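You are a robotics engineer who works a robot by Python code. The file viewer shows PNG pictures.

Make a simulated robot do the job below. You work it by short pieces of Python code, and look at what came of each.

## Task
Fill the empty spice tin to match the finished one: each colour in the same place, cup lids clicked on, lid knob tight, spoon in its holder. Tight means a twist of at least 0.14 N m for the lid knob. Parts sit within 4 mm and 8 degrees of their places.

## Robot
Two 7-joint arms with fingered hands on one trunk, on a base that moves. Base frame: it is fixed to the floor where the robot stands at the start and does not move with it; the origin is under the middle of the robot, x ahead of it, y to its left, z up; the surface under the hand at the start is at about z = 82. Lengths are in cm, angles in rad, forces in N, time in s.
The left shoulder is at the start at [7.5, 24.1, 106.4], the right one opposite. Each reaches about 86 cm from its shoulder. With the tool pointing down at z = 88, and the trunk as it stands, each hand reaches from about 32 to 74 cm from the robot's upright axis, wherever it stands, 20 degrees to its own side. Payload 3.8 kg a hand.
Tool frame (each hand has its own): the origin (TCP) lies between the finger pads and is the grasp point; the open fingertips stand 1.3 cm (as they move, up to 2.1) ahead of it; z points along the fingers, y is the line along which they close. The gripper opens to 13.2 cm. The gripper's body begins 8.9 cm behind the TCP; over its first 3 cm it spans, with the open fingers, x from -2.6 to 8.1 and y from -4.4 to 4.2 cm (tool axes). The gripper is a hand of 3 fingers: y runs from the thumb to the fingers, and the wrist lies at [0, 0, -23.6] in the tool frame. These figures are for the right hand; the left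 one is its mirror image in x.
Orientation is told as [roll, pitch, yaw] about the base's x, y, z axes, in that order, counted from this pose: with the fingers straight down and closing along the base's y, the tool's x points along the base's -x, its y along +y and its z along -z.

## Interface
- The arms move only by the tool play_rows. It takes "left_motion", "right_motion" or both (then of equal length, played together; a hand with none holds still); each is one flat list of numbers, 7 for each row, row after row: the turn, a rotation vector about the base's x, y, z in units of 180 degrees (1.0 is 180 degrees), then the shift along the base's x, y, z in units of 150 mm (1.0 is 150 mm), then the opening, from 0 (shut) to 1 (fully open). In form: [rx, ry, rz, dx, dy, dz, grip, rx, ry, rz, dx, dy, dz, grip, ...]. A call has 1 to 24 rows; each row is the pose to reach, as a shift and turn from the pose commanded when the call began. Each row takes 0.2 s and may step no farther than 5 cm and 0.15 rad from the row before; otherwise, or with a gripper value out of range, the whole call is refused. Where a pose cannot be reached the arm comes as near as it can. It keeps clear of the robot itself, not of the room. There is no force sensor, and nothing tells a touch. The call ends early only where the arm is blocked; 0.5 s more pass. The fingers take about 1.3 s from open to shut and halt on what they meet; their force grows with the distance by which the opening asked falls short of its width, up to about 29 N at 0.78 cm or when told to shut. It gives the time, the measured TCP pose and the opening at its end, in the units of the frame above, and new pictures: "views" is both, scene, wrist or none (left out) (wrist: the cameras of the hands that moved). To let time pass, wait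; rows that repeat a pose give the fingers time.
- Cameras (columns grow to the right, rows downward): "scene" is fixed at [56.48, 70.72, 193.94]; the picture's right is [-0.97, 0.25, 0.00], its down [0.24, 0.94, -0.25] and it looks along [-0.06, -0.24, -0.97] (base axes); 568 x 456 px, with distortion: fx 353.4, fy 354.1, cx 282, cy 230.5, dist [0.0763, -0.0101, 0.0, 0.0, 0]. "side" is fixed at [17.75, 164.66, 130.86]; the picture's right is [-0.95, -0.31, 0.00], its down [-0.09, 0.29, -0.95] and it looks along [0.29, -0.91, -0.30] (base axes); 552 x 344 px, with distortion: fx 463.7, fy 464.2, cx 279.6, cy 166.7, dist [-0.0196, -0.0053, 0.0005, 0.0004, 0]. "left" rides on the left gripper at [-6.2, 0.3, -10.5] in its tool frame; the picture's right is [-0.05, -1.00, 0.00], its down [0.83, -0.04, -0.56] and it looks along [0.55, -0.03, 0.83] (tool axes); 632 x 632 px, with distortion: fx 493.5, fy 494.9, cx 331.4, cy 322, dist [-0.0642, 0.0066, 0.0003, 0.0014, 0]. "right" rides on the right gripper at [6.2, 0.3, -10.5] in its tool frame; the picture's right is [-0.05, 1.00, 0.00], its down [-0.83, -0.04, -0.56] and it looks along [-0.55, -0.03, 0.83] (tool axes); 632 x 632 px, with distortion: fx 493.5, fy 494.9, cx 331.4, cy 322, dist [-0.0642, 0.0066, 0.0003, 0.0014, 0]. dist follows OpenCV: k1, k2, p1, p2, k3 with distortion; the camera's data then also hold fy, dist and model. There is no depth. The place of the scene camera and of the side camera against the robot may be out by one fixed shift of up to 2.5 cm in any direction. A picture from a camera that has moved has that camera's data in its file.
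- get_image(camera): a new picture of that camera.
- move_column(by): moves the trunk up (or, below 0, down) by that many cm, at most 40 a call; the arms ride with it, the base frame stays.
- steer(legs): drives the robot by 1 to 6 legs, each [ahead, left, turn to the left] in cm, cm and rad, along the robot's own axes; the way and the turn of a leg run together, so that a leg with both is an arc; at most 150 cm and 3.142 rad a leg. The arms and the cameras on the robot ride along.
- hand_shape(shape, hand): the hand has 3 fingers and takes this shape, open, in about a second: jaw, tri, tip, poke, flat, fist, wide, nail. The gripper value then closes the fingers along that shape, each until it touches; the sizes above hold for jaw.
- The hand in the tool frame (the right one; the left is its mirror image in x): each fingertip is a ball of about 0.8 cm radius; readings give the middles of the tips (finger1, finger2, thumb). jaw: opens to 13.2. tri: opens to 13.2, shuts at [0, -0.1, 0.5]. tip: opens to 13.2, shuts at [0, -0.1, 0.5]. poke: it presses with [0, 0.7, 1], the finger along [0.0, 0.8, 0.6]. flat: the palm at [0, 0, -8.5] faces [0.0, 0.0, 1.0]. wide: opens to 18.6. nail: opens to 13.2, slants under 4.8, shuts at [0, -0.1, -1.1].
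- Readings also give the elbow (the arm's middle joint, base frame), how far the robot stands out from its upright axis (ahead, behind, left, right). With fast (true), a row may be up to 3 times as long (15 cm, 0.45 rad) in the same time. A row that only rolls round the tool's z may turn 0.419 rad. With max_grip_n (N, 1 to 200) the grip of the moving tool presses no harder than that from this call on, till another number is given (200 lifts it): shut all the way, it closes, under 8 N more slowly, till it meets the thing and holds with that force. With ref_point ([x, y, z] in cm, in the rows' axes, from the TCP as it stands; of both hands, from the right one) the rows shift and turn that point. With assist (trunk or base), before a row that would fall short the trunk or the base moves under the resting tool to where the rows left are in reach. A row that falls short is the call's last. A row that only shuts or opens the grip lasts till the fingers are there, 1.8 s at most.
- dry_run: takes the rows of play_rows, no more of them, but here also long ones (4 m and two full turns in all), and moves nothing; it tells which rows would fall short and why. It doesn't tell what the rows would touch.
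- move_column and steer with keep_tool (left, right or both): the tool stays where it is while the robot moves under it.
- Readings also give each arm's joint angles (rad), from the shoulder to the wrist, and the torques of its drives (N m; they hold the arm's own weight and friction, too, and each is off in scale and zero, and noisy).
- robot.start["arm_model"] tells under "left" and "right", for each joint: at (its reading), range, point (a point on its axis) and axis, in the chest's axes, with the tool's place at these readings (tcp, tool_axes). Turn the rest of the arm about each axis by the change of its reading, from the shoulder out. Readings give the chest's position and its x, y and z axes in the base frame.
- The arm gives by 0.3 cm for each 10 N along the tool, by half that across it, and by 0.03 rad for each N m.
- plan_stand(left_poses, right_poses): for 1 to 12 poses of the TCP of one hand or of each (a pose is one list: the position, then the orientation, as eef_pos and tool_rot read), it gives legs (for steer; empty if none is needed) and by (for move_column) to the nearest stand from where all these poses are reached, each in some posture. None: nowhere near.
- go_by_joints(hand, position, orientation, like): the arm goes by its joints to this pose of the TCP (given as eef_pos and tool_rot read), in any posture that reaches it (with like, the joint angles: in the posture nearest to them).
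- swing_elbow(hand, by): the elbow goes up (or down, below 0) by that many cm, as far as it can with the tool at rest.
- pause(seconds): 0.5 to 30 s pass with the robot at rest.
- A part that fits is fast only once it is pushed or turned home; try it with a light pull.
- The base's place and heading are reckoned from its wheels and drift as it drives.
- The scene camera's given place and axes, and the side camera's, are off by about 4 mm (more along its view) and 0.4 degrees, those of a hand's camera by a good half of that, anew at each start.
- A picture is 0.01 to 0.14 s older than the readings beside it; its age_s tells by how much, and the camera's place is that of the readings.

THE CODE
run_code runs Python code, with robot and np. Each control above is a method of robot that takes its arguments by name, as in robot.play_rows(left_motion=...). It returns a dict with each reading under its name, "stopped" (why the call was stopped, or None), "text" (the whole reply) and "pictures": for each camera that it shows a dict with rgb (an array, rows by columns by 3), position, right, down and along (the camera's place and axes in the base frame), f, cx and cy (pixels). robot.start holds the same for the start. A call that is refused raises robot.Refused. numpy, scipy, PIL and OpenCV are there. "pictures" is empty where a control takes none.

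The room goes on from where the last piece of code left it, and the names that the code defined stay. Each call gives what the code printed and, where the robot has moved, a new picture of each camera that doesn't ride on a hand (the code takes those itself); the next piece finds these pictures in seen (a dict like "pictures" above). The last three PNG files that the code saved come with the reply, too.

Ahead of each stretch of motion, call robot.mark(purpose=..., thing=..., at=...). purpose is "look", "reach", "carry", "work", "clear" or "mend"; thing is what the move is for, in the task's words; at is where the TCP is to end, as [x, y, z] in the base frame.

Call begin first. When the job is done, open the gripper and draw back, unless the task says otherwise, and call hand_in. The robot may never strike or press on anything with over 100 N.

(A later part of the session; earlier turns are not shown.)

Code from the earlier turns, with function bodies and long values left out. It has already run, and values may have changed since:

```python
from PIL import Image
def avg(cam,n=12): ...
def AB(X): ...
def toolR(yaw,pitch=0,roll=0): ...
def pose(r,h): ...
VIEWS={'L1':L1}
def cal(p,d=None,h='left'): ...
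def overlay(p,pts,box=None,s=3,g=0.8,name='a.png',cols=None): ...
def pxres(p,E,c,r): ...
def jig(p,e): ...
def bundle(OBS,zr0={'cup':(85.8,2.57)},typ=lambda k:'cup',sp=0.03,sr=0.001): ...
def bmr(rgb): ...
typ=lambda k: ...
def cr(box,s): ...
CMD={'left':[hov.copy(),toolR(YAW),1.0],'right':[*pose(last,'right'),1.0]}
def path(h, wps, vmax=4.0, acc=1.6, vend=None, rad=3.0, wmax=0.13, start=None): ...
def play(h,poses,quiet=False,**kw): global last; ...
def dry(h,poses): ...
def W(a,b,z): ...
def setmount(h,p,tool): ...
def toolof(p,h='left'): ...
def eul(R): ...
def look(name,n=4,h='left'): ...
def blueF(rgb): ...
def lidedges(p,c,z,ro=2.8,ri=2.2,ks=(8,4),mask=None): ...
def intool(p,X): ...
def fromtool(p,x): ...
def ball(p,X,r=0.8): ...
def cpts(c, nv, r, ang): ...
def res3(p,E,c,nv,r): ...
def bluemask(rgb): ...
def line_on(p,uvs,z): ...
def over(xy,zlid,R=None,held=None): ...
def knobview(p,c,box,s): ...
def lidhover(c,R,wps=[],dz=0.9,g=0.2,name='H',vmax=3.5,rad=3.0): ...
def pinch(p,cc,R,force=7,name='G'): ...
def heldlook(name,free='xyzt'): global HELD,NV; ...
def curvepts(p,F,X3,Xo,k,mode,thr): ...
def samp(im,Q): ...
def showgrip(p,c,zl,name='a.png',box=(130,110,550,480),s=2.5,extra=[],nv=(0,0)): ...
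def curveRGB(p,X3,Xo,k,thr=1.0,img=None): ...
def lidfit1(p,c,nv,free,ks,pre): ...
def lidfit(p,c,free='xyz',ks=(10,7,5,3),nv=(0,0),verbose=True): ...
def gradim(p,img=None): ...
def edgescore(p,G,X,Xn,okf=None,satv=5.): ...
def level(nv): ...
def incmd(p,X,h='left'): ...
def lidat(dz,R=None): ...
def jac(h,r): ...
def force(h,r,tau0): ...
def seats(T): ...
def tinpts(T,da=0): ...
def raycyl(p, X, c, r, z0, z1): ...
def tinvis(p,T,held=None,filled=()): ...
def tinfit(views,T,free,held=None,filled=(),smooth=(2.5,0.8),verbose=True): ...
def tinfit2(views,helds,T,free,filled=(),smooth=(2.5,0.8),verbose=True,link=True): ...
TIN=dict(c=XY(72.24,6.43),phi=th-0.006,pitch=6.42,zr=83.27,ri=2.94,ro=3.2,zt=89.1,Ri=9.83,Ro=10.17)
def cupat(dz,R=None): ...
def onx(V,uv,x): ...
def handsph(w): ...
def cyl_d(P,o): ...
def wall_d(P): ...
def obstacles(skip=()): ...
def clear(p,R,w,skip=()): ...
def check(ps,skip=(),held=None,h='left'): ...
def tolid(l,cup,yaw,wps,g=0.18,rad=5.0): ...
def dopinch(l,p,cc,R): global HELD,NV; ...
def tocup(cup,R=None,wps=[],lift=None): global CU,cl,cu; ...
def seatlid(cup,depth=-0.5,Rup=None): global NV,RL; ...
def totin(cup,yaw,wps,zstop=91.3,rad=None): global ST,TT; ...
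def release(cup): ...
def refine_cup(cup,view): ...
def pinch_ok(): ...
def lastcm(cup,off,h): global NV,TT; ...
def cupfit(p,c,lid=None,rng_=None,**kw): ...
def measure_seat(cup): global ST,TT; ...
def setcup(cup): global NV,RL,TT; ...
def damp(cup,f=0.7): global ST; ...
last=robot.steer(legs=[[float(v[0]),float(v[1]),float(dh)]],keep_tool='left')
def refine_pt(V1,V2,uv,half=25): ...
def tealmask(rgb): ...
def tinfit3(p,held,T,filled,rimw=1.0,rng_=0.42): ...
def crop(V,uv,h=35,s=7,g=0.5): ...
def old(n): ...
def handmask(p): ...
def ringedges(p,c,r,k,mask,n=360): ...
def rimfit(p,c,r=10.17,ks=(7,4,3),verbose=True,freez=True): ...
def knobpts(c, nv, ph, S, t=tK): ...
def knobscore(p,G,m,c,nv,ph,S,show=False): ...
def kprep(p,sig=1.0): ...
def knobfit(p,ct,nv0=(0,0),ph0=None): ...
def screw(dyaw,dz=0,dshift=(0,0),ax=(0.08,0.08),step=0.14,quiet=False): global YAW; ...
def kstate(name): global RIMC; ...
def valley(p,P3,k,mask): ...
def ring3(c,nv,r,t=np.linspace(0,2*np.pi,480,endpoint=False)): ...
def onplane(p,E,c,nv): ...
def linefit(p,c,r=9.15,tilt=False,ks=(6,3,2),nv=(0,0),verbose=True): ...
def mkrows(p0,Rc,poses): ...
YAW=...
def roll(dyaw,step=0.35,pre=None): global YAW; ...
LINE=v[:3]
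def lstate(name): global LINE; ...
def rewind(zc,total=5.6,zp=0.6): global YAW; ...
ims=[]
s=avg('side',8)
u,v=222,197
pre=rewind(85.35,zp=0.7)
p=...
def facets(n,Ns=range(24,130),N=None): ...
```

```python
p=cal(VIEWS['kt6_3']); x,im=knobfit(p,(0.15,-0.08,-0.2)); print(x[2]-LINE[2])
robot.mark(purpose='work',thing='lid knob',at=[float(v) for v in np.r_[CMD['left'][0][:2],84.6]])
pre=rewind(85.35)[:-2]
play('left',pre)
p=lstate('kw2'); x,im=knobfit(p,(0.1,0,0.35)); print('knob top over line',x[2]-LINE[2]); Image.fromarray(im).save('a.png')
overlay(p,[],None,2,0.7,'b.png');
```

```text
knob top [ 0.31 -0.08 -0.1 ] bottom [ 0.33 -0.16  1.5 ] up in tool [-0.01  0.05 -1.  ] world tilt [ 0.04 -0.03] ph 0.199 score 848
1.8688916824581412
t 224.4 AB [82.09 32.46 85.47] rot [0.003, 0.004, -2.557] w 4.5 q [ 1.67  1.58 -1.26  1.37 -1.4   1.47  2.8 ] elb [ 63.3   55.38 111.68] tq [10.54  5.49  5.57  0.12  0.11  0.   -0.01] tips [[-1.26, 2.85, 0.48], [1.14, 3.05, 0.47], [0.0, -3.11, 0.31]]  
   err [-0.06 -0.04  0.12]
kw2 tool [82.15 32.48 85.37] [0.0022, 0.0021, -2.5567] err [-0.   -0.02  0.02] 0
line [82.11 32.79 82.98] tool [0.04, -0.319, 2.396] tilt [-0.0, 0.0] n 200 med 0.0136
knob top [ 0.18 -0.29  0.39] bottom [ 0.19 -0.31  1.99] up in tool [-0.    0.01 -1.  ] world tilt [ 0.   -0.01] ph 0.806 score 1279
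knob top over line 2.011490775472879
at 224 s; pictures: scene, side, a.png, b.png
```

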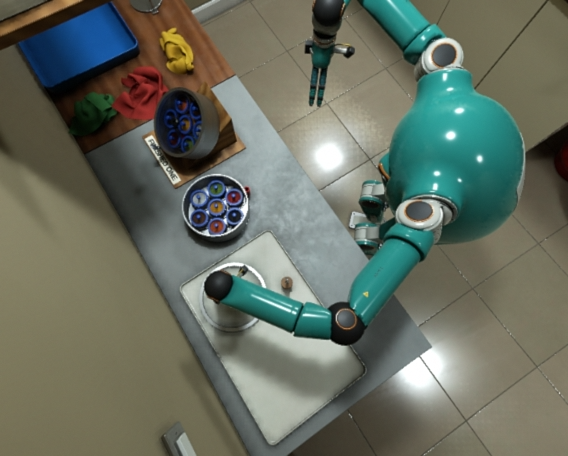

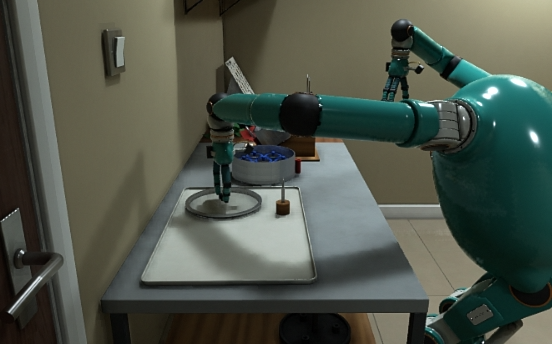

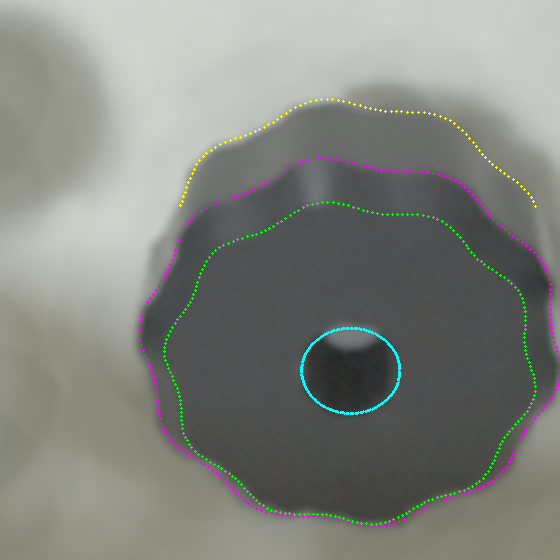

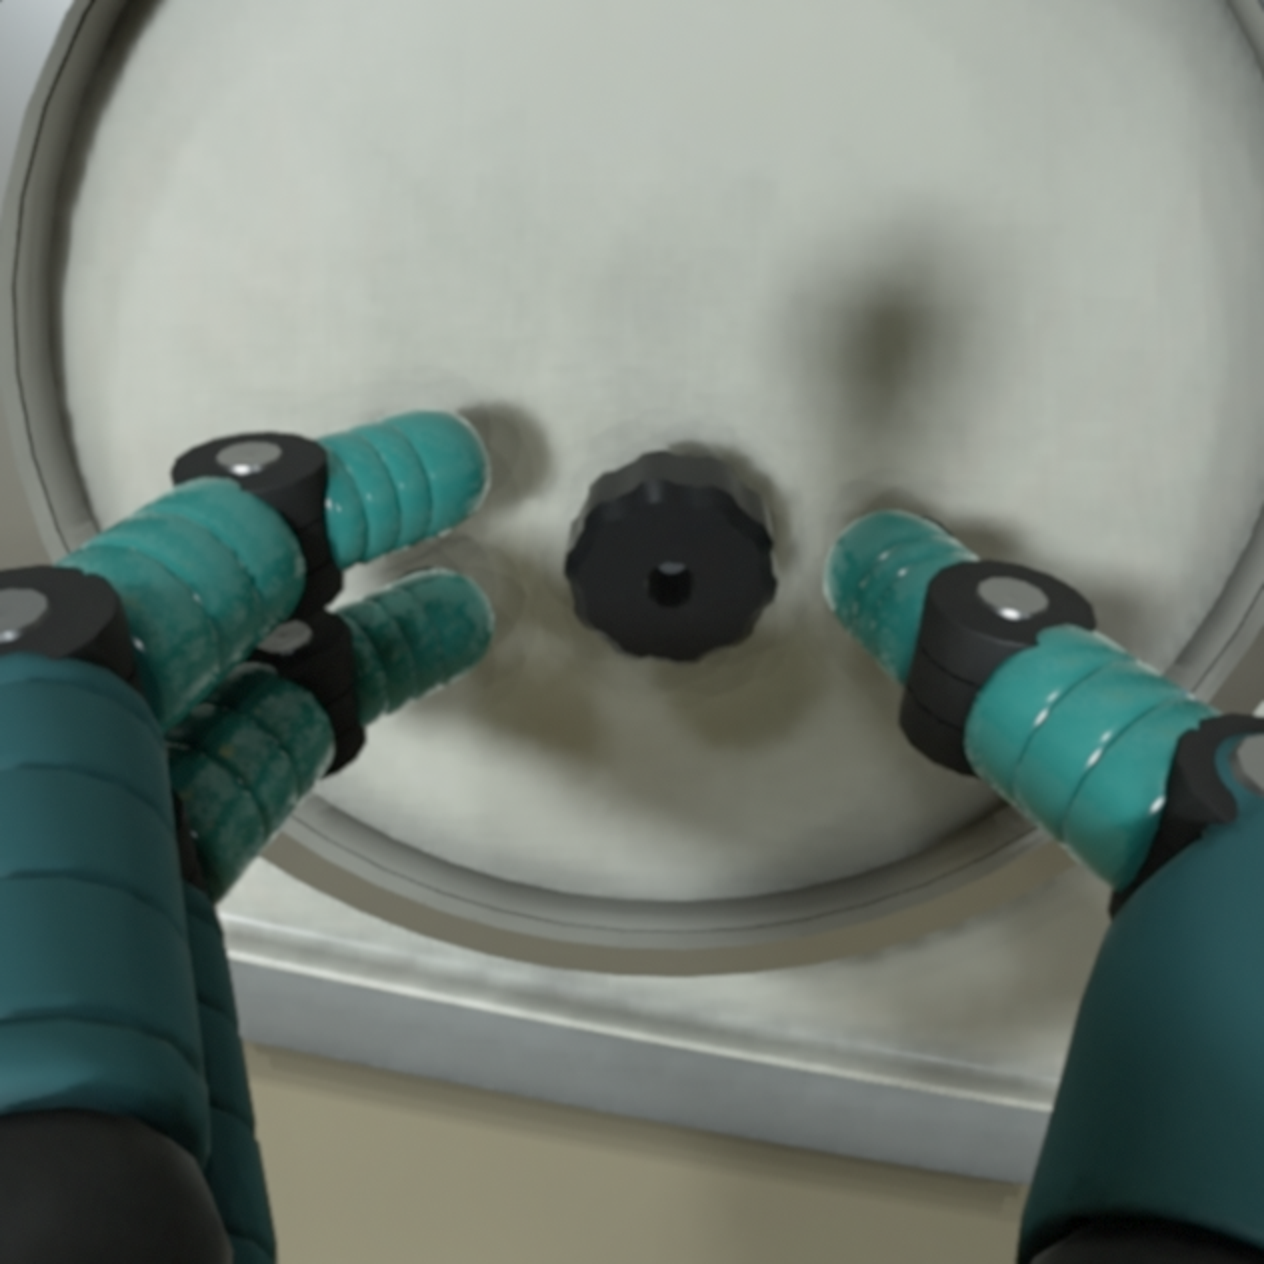

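```python
p0,R_,g=CMD['left']; pg=p0+R_@np.array([0.06,-0.37,0])+[0,0,0.05]
robot.mark(purpose='work',thing='lid knob',at=[float(v) for v in pg-[0,0,0.85]])
play('left',[(pg,R_,0.3),(pg,R_,0.0),(pg,R_,0.0),(pg,R_,0.0)],max_grip_n=26)
tau2=np.array(last['left_joint torques'])
pre=[(pg-[0,0,0.45],R_,0.0),(pg-[0,0,0.85],R_,0.0)]
for i in range(4):
    t7,dy=roll(-0.8,step=0.27,pre=pre if i==0 else None)
    p=lstate('kt7_%d'%i); x,im=knobfit(p,(0.15,0.08,0.25))
    if abs(t7)>0.2: break
overlay(p,[],None,2,0.7,'b.png'); overlay(p,[],(258,215,388,345),4,0.35,'a.png');
```

```text
t 226.4 AB [82.12 32.79 85.59] rot [0.003, 0.005, -2.561] w 1.86 q [ 1.67  1.59 -1.26  1.38 -1.4   1.46  2.8 ] elb [ 62.72  55.72 111.5 ] tq [10.72  6.54  6.16 -0.09  0.03  0.05  0.01] tips [[-1.27, 1.74, 0.44], [1.17, 1.77, 0.49], [0.04, -1.79, 0.46]]  
   err [ 0.01 -0.08  0.19]
t 227.9 AB [82.17 32.98 85.34] rot [0.003, 0.003, 2.932] w 1.97 q [ 1.67  1.59 -1.26  1.36 -1.39  1.46  2.  ] elb [ 63.23  55.6  111.69] tq [ 6.    3.7   2.33  1.96  0.62 -0.07 -0.05] tips [[-1.27, 1.6, 0.54], [1.19, 1.81, 0.45], [-0.06, -1.73, 0.3]]  
   err [0.06 0.11 0.79]
yaw 2.93 yaw err 0.002 F [ -1.21  -1.33 -10.85] t7 -0.05
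kt7_0 tool [82.24 32.83 85.36] [0.0039, 0.0039, 2.9315] err [ 0.13 -0.04  0.81] 0
line [81.46 33.05 82.41] tool [-0.794, 0.201, 2.948] tilt [-0.0896, -0.0] n 135 med 0.0081
knob top [0.21 0.08 0.36] bottom [0.22 0.04 1.96] up in tool [-0.01  0.03 -1.  ] world tilt [-0.01 -0.02] ph 0.611 score 789
t 229.0 AB [82.44 32.76 85.2 ] rot [0.0, 0.005, 2.131] w 1.98 q [ 1.67  1.58 -1.26  1.36 -1.39  1.46  1.19] elb [ 62.76  55.26 111.49] tq [ 6.05  4.02  2.4   2.39  0.81  0.45 -0.04] tips [[-1.25, 1.58, 0.42], [1.19, 1.81, 0.45], [-0.06, -1.73, 0.3]]  
   err [ 0.33 -0.11  0.65]
yaw 2.13 yaw err 0.001 F [-3.51 -0.84 -9.41] t7 -0.04
kt7_1 tool [82.32 32.84 85.35] [0.0006, 0.0082, 2.1319] err [ 0.21 -0.03  0.8 ] 1
line [82.21 32.82 82.32] tool [-0.032, 0.112, 3.035] tilt [-0.0295, -0.0] n 202 med 0.0107
knob top [0.18 0.07 0.3 ] bottom [0.22 0.01 1.9 ] up in tool [-0.02  0.04 -1.  ] world tilt [-0.05  0.01] ph 0.424 score 929
t 229.9 AB [82.34 32.68 85.27] rot [-0.006, 0.003, 1.331] w 1.99 q [ 1.64  1.58 -1.22  1.36 -1.41  1.47  0.4 ] elb [ 62.97  55.3  111.38] tq [ 5.2   5.27  1.41  1.35  0.65  0.9  -0.04] tips [[-1.19, 1.48, 0.34], [1.21, 1.62, 0.53], [-0.02, -1.84, 0.32]]  
   err [ 0.24 -0.19  0.72]
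yaw 1.33 yaw err 0.001 F [-4.5   1.33 -9.44] t7 -0.04
kt7_2 tool [82.25 32.71 85.3 ] [-0.0044, 0.0038, 1.3329] err [ 0.14 -0.16  0.75] 0
line [81.95 32.56 82.4 ] tool [0.28, 0.182, 2.899] tilt [-0.0373, -0.0317] n 191 med 0.0095
knob top [0.16 0.01 0.27] bottom [ 0.22 -0.06  1.87] up in tool [-0.04  0.05 -1.  ] world tilt [-0.04  0.06] ph 0.257 score 1198
t 231.2 AB [82.26 32.61 85.26] rot [-0.003, -0.008, 0.527] w 2.02 q [ 1.62  1.58 -1.18  1.37 -1.42  1.48 -0.4 ] elb [ 62.9   55.53 110.98] tq [ 6.57  5.71  1.38  0.66 -0.17  0.61 -0.05] tips [[-1.19, 1.48, 0.34], [1.19, 1.6, 0.45], [-0.02, -1.84, 0.32]]  
   err [ 0.15 -0.26  0.71]
yaw 0.53 yaw err -0.003 F [-1.47  2.85 -8.4 ] t7 -0.05
kt7_3 tool [82.28 32.64 85.35] [-0.0018, -0.0055, 0.5262] err [ 0.17 -0.24  0.8 ] 4
line [82.2  32.51 82.45] tool [0.118, -0.099, 2.895] tilt [-0.0073, -0.0311] n 198 med 0.0115
knob top [0.14 0.01 0.26] bottom [ 0.22 -0.03  1.85] up in tool [-0.05  0.02 -1.  ] world tilt [0.03 0.04] ph 0.071 score 1176
at 231 s; pictures: scene, side, b.png, a.png
```

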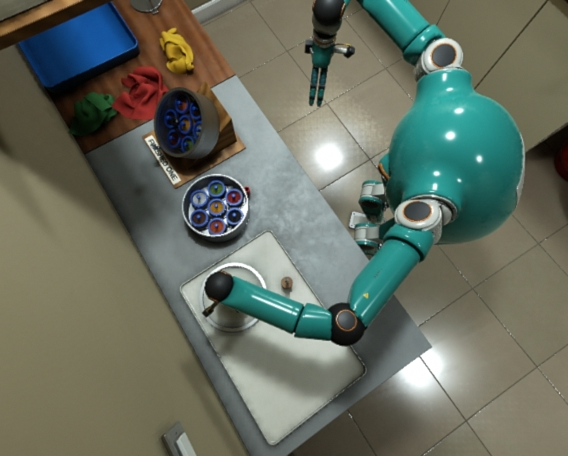

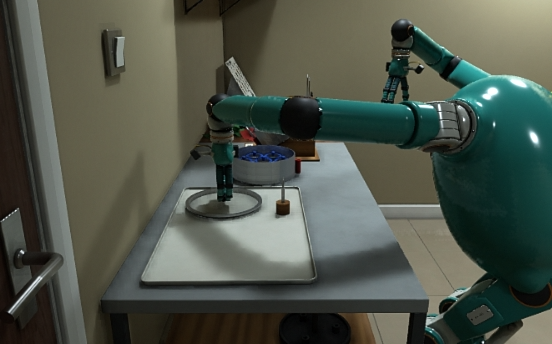

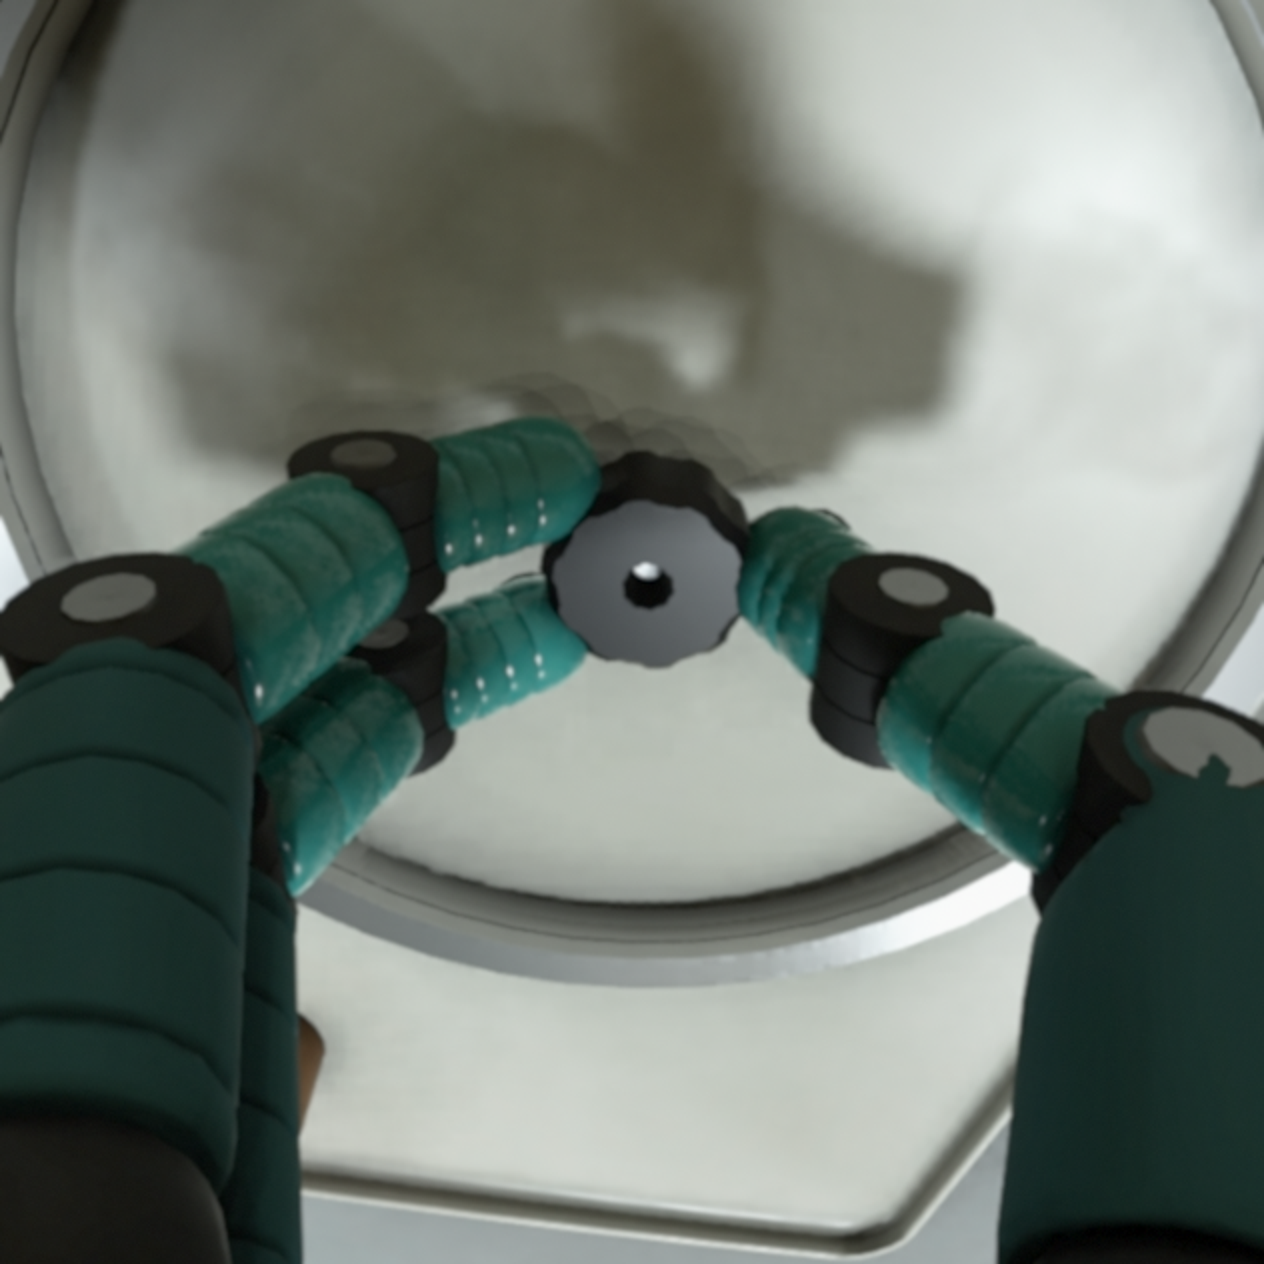

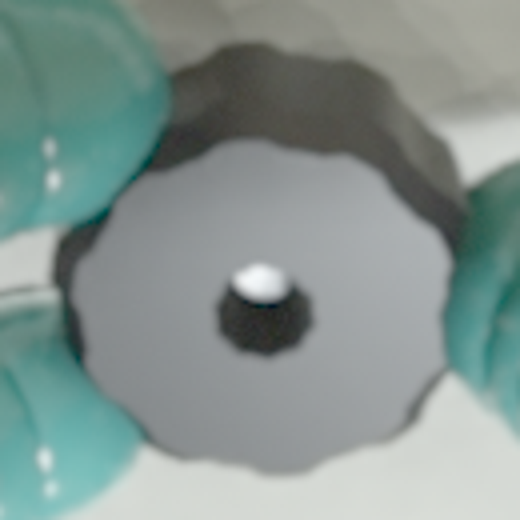

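```python
def lstate(name,new=True):
    global LINE
    p=cal(look(name) if new else VIEWS[name]); T,R=p['tool']
    best=None
    for z in (2.0,2.2,2.4):
        try:
            v,E=linefit(p,T+R@np.array([0,0,z]),r=9.2,ks=(5,3,2),verbose=False)
            it=intool(p,v[:3])
            if abs(v[3:]).max()<0.012 and np.hypot(*it[:2])<0.5 and it[2]<2.7 and (best is None or len(E)>best[0]): best=(len(E),v,it)
        except Exception as e: pass
    if best: LINE=best[1][:3]; print('line',AB(LINE),best[2].round(3),best[0])
    return p
for i in range(4): lstate('kt7_%d'%i,False)
robot.mark(purpose='work',thing='lid knob',at=[float(v) for v in CMD['left'][0]])
for i in range(3):
    t7,dy=roll(-0.8,step=0.27)
    p=lstate('kt8_%d'%i); x,im=knobfit(p,(0.15,0.03,0.25))
    if abs(t7)>0.2: break
overlay(p,[],None,2,0.7,'b.png'); overlay(p,[],(258,215,388,345),4,0.35,'a.png');
```

```text
line [82.22 32.78 83.12] [0.01 0.04 2.24] 155
line [82.31 32.81 83.12] [0.01 0.02 2.23] 142
line [82.26 32.72 83.09] [-0.02  0.    2.21] 92
line [82.27 32.66 83.15] [0.02 0.03 2.2 ] 127
t 232.2 AB [82.08 32.63 85.16] rot [0.001, -0.008, -0.263] w 2.06 q [ 1.58  1.57 -1.16  1.37 -1.43  1.48 -1.19] elb [ 62.84  55.5  110.76] tq [ 6.69  6.65  2.49 -0.28 -0.72  0.11 -0.18] tips [[-1.22, 1.66, 0.41], [1.19, 1.48, 0.37], [-0.07, -1.78, 0.42]]  
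   err [-0.03 -0.24  0.61]
yaw -0.27 yaw err 0.007 F [ 1.65  3.61 -7.61] t7 -0.18
kt8_0 tool [82.01 32.71 85.18] [0.0012, -0.0042, -0.264] err [-0.1  -0.16  0.63] 2
line [82.1  32.62 83.08] [-0.11 -0.03  2.11] 138
knob top [-0.01 -0.02  0.17] bottom [ 0.02 -0.03  1.77] up in tool [-0.01  0.01 -1.  ] world tilt [0.01 0.  ] ph 0.212 score 863
t 233.3 AB [82.21 33.06 85.  ] rot [0.011, 0.001, -1.065] w 1.98 q [ 1.55  1.57 -1.12  1.38 -1.45  1.49 -1.98] elb [ 62.91  55.88 110.48] tq [10.12  4.66  5.48  0.72  0.27 -0.5  -0.34] tips [[-1.17, 2.07, 0.45], [1.12, 0.77, 0.14], [0.08, -1.58, 0.25]]  
   err [0.1  0.19 0.45]
yaw -1.07 yaw err 0.005 F [ 1.2  -1.64 -2.61] t7 -0.34
kt8_1 tool [82.13 33.01 85.08] [0.0136, 0.0009, -1.0661] err [0.02 0.14 0.53] 0
line [82.16 32.74 83.37] [-0.27 -0.04  1.71] 54
knob top [0.01 0.05 0.03] bottom [-0.08 -0.09  1.62] up in tool [ 0.06  0.09 -0.99] world tilt [0.04 0.09] ph 0.258 score 221
at 233 s; pictures: scene, side, b.png, a.png
```

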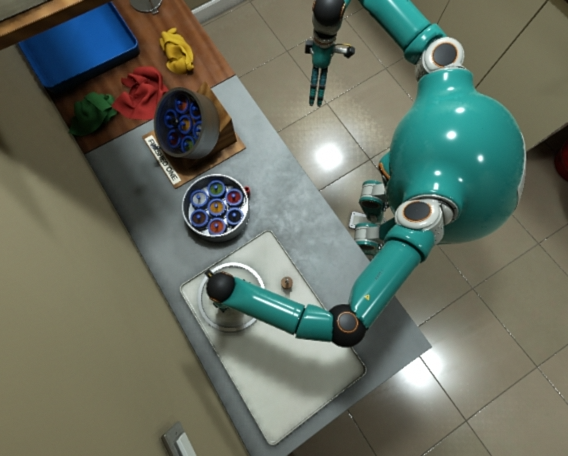

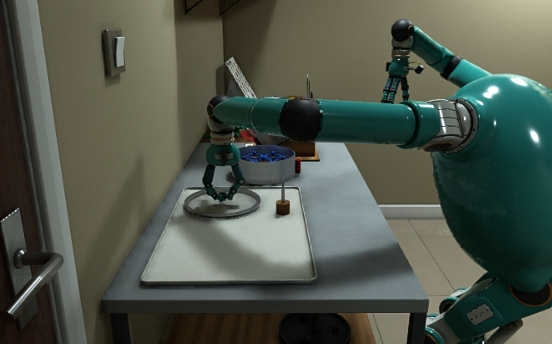

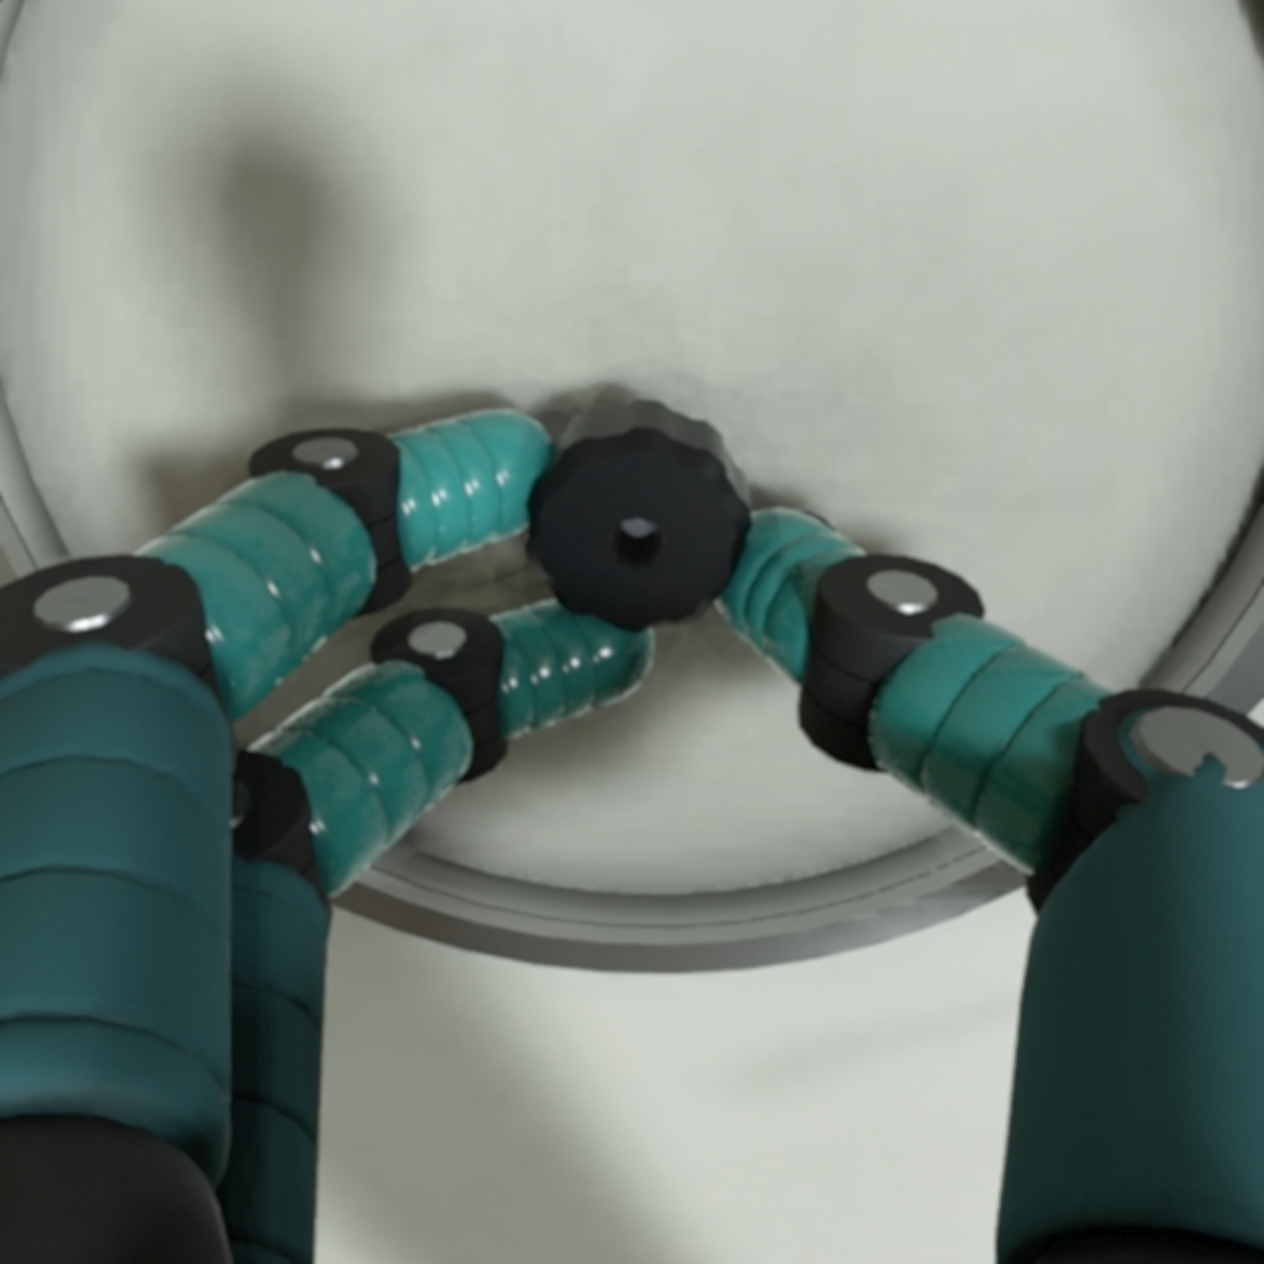

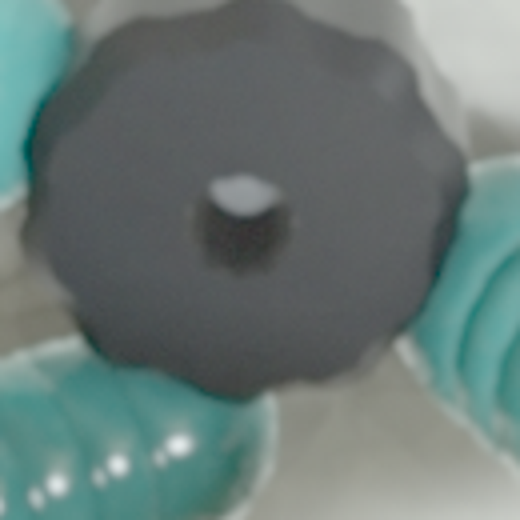

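```python
r=robot.get_image(camera='left'); print([k for k in r.keys()]); print(r['text'][:300])
p=cal(VIEWS['kt8_1']); T,R=p['tool']
x,im=knobfit(p,(-0.6,0.08,-0.1)); Image.fromarray(im).save('a.png')
v,E=linefit(p,T+R@np.array([-0.7,0.05,1.9]),r=9.2,ks=(5,3,2)); print(x[2]-v[2])
overlay(p,[E],None,2,0.7,'b.png');
for n in ['kt7_3','kt8_0']:
    q=cal(VIEWS[n]); x_,_=knobfit(q,(0.05,0.0,0.2))
print(x[5])
```

```text
['stopped', 'text', 'taken', 'pictures']
taken
knob top [-0.59  0.17  0.05] bottom [-0.58  0.15  1.65] up in tool [-0.01  0.01 -1.  ] world tilt [ 0.   -0.01] ph 0.122 score 857
line [82.44 32.31 83.21] tool [-0.748, 0.153, 1.87] tilt [0.0, 0.0] n 121 med 0.0083
1.8231662019268668
knob top [0.15 0.01 0.29] bottom [ 0.24 -0.05  1.89] up in tool [-0.06  0.04 -1.  ] world tilt [0.02 0.06] ph 0.073 score 1186
knob top [-0.01 -0.02  0.15] bottom [ 0.01 -0.04  1.75] up in tool [-0.01  0.01 -1.  ] world tilt [0.01 0.01] ph 0.207 score 862
0.12177506749757272
at 233 s; pictures: a.png, b.png
```

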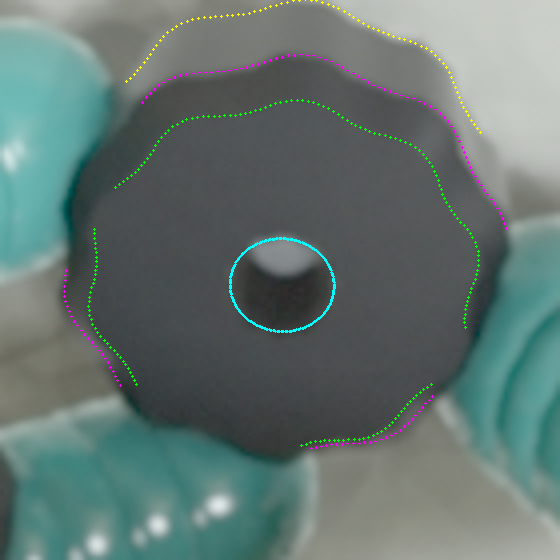

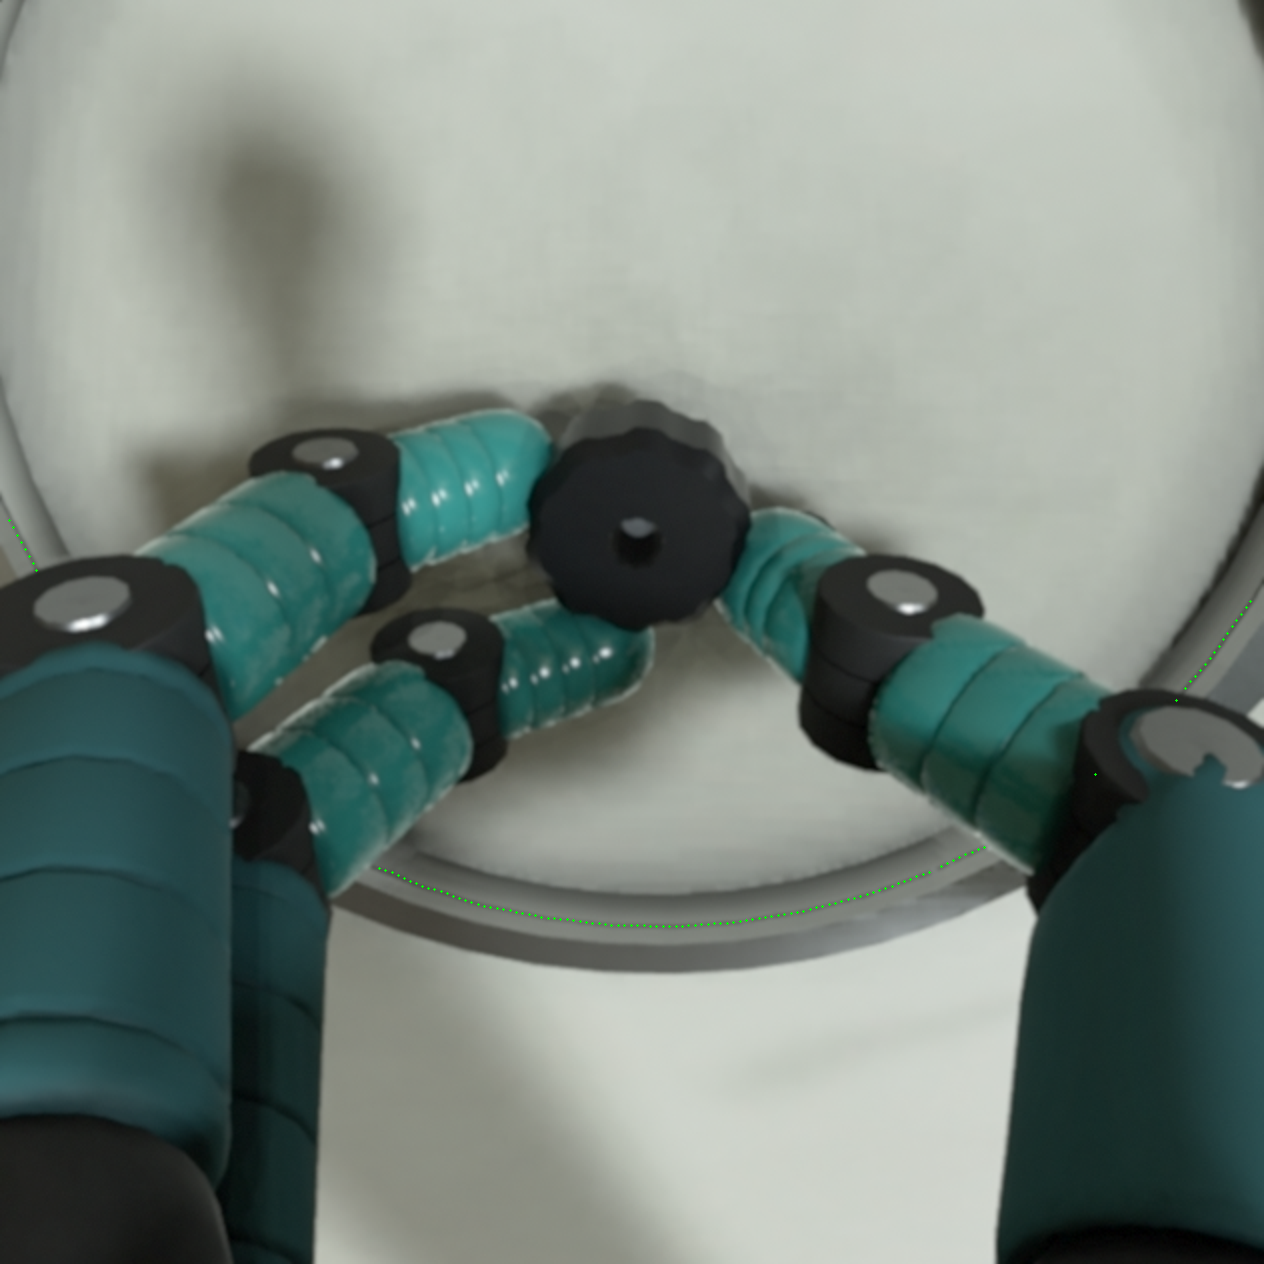

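```python
KW=x[:3].copy()
p0,R_,g=CMD['left']; err=pose(last,'left')[0]-p0
tgt=KW-toolR(1.65)@np.array([0.25,0.12,0]); tgt[2]=85.42
print(AB(p0),AB(tgt),AB(KW))
robot.mark(purpose='work',thing='lid knob',at=[float(v) for v in tgt])
p1=p0+np.r_[err[:2]*0.5,0.3]
ps=[(p0,R_,0.0),(p0,R_,0.34)]
ps=[(p1,R_,0.2),(p1,R_,0.36),((p1+tgt)/2+[0,0,0.15],R_,0.36),(tgt,toolR(YAW+0.1),0.36)]
st=np.array([0.25,0.4,0.4,0.4,0.4,0.4,0.28]); st*=(1.65-YAW-0.1)/st.sum(); y=YAW+0.1
for s_ in st: y+=s_; ps.append((tgt,toolR(y),0.36))
print(st)
play('left',ps); YAW=y
p=lstate('kw3'); x,im=knobfit(p,(0.2,0.1,0.45)); print('knob top over line',x[2]-LINE[2]); Image.fromarray(im).save('a.png')
```

```text
[82.11 32.87 84.55] [82.58 32.67 85.42] [82.41 32.46 85.04]
[0.26 0.41 0.41 0.41 0.41 0.41 0.29]
t 236.6 AB [82.54 32.71 85.61] rot [0.004, -0.001, 1.646] w 4.73 q [ 1.62  1.56 -1.19  1.33 -1.42  1.49  0.7 ] elb [ 62.96  55.28 111.06] tq [10.88  6.51  5.84  0.06  0.11  0.09  0.1 ] tips [[-1.16, 3.09, 0.47], [1.13, 3.21, 0.53], [0.0, -3.18, 0.4]]  
   err [-0.04  0.03  0.19]
kw3 tool [82.45 32.67 85.69] [0.0019, 0.0012, 1.645] err [-0.14 -0.01  0.27] 1
line [82.62 32.44 83.31] [ 0.17 -0.23  2.38] 140
knob top [ 0.39 -0.23  0.49] bottom [ 0.45 -0.25  2.09] up in tool [-0.04  0.01 -1.  ] world tilt [-0.01  0.04] ph 0.145 score 1826
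knob top over line 1.8884441945775592
at 237 s; pictures: scene, side, a.png
```

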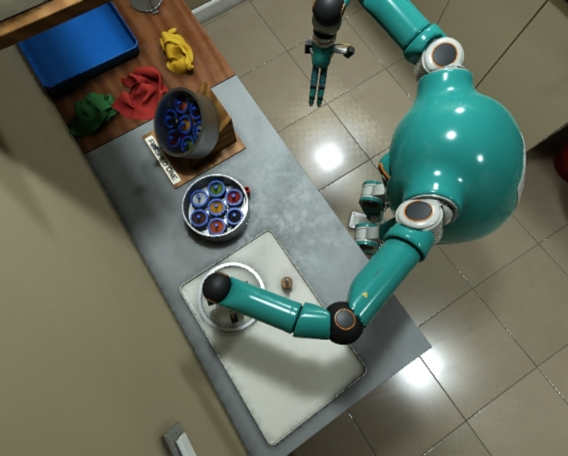

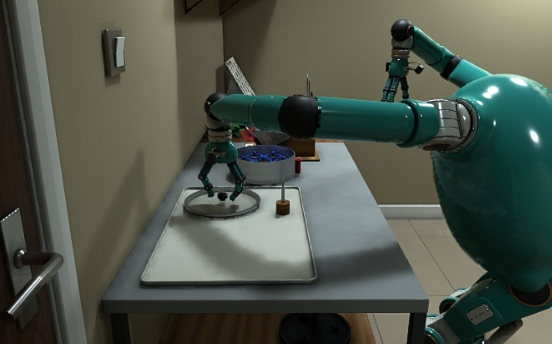

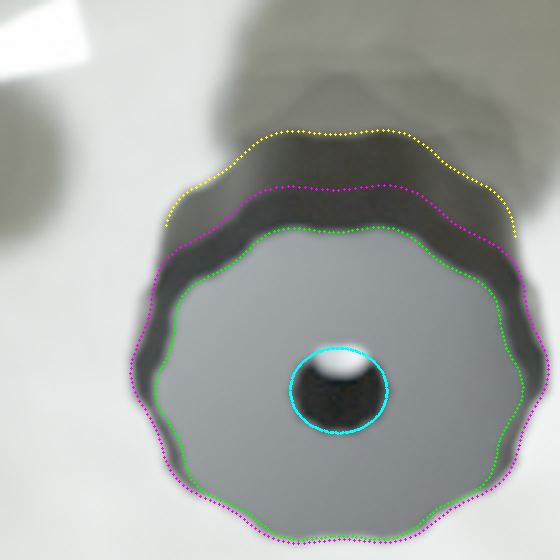

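```python
p0,R_,g=CMD['left']; pg=p0+R_@np.array([0.07,-0.3,0])
robot.mark(purpose='work',thing='lid knob',at=[float(v) for v in pg-[0,0,0.85]])
play('left',[(pg,R_,0.3),(pg,R_,0.0),(pg,R_,0.0),(pg,R_,0.0)],max_grip_n=29)
p=lstate('kg3'); x,im=knobfit(p,(0.2,0.1,0.45))
pre=[(pg-[0,0,0.45],R_,0.0),(pg-[0,0,0.85],R_,0.0)]
t7,dy=roll(-0.4,step=0.14,pre=pre)
p=lstate('kt9'); x,im=knobfit(p,(0.05,0.05,0.25)); Image.fromarray(im).save('a.png')
last=robot.pause(seconds=0.5); print(last['left_joint torques'])
```

```text
t 238.5 AB [82.9  32.69 85.44] rot [0.004, -0.001, 1.646] w 1.9 q [ 1.62  1.55 -1.19  1.32 -1.42  1.5   0.69] elb [ 63.    54.84 111.18] tq [11.5   5.81  6.28  0.21  0.25  0.04 -0.04] tips [[-1.23, 1.24, 0.48], [1.19, 1.81, 0.43], [0.03, -1.88, 0.42]]  
   err [0.04 0.16 0.02]
kg3 tool [82.67 32.69 85.36] [0.0033, -0.0007, 1.645] err [-0.19  0.16 -0.06] 1
line [82.63 32.49 82.96] [ 0.21 -0.02  2.41] 97
knob top [0.43 0.03 0.56] bottom [ 0.51 -0.06  2.16] up in tool [-0.05  0.05 -1.  ] world tilt [-0.05  0.05] ph 0.783 score 1183
t 239.9 AB [82.76 32.29 85.37] rot [0.003, 0.005, 1.259] w 2.13 q [ 1.64  1.54 -1.22  1.31 -1.41  1.49  0.3 ] elb [ 63.19  54.47 111.14] tq [ 8.03  5.57  2.58  0.18 -0.82  0.05 -0.55] tips [[-1.2, 1.48, 0.45], [1.21, 1.59, 0.39], [0.04, -1.82, 0.34]]  
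   err [-0.09 -0.24  0.8 ]
yaw 1.25 yaw err 0.009 F [ 1.86  2.98 -6.9 ] t7 -0.55
kt9 tool [82.73 32.28 85.35] [0.0055, 0.0056, 1.2576] err [-0.12 -0.25  0.78] 2
line [82.73 32.26 83.18] [ 0.01 -0.02  2.17] 97
knob top [0.18 0.05 0.25] bottom [ 0.26 -0.05  1.85] up in tool [-0.05  0.06 -1.  ] world tilt [-0.03  0.07] ph 0.154 score 1173
[7.77, 5.63, 2.5, -0.19, -0.7, 0.06, -0.58]
at 240 s; pictures: scene, side, a.png
```

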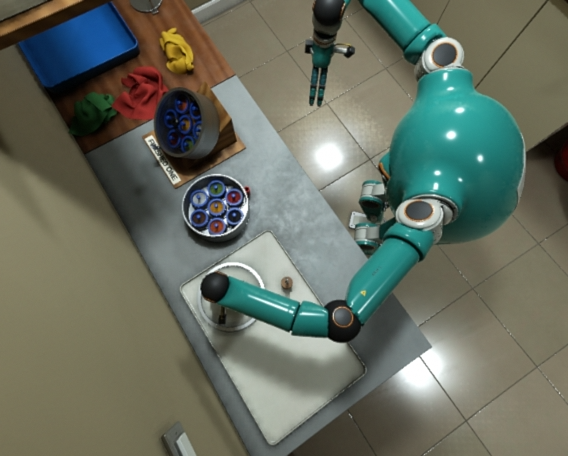

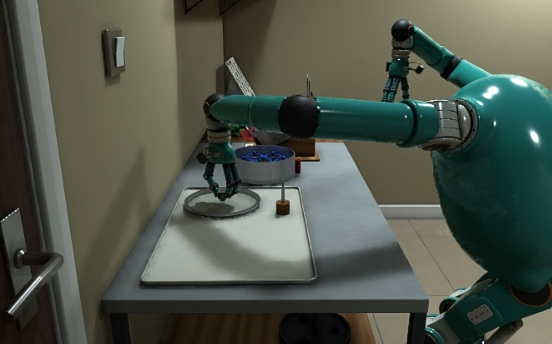

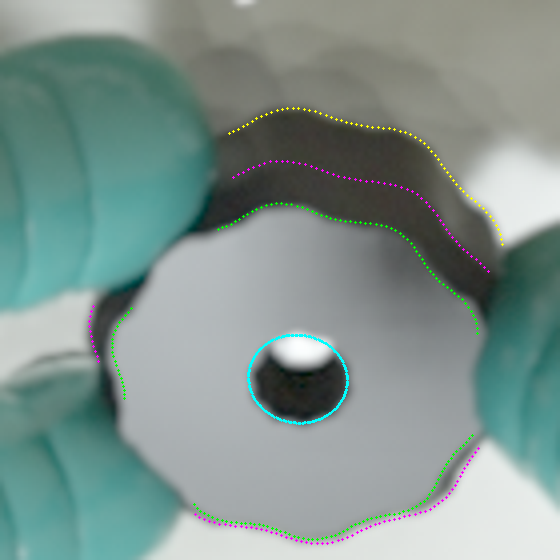

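```python
print(TIN)
p0,R_,g=CMD['left']; YAW=1.28; Rl=toolR(YAW)
tt=np.r_[TIN['c'][:2],93.6]-Rl@np.array([0.05,0,0])
ps=[(p0+[0,0,0.5],toolR(1.27),0),(p0+[0,0,1.1],Rl,0)]
ps+=path('left',[(p0+[0,0,10.3],Rl,0),(tt+[0,0,1.6],Rl,0),(tt,Rl,0)],vmax=3.4,acc=1.0,rad=[5,1.4],start=ps[-1])
for q in ps: print(AB(q[0]),end=' ')
check(ps)
robot.mark(purpose='carry',thing='tin lid',at=[float(v) for v in tt])
play('left',ps)
p=cal(look('bo')); T,R=p['tool']
v,E=linefit(p,T+R@np.array([0,0,2.45]),r=9.2,ks=(8,5,3,2),tilt=True)
overlay(p,[E],None,2,0.7,'b.png');
```

```text
{'c': array([66.18, 29.  ]), 'phi': 0.322, 'pitch': 6.42, 'zr': 83.27, 'ri': 2.94, 'ro': 3.2, 'zt': 89.1, 'Ri': 9.83, 'Ro': 10.17}
[82.86 32.53 85.07] [82.86 32.53 85.67] [82.86 32.53 86.46] [82.86 32.53 88.24] [82.83 32.46 91.01] [82.25 31.08 93.92] [81.04 28.16 94.92] [79.75 25.06 94.96] [78.46 21.95 95.  ] [77.18 18.84 95.04] [75.89 15.73 95.08] [74.6  12.63 95.12] [73.31  9.52 95.16] [72.36  7.24 95.14] [72.02  6.41 94.09] [72.01  6.39 93.6 ] rows 16 clearance (4.19, 's0', 15) every row is in reach
t 244.0 AB [71.87  6.43 93.81] rot [0.002, 0.003, 1.277] w 2.06 q [ 2.01  0.94 -1.2   1.02 -1.53  1.74  0.7 ] elb [ 61.82  33.89 112.51] tq [18.05  4.49  5.94  1.52  0.15  0.02  0.07] tips [[-1.2, 1.48, 0.45], [1.17, 1.73, 0.45], [0.09, -1.74, 0.37]]  
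   err [-0.14  0.04  0.21]
bo tool [71.79  6.38 93.76] [0.0016, 0.0051, 1.2743] err [-0.22 -0.01  0.16] 0
line [70.79  6.34 91.35] tool [0.603, 0.785, 2.413] tilt [-0.1183, 0.0095] n 134 med 0.0167
at 244 s; pictures: scene, side, b.png
```

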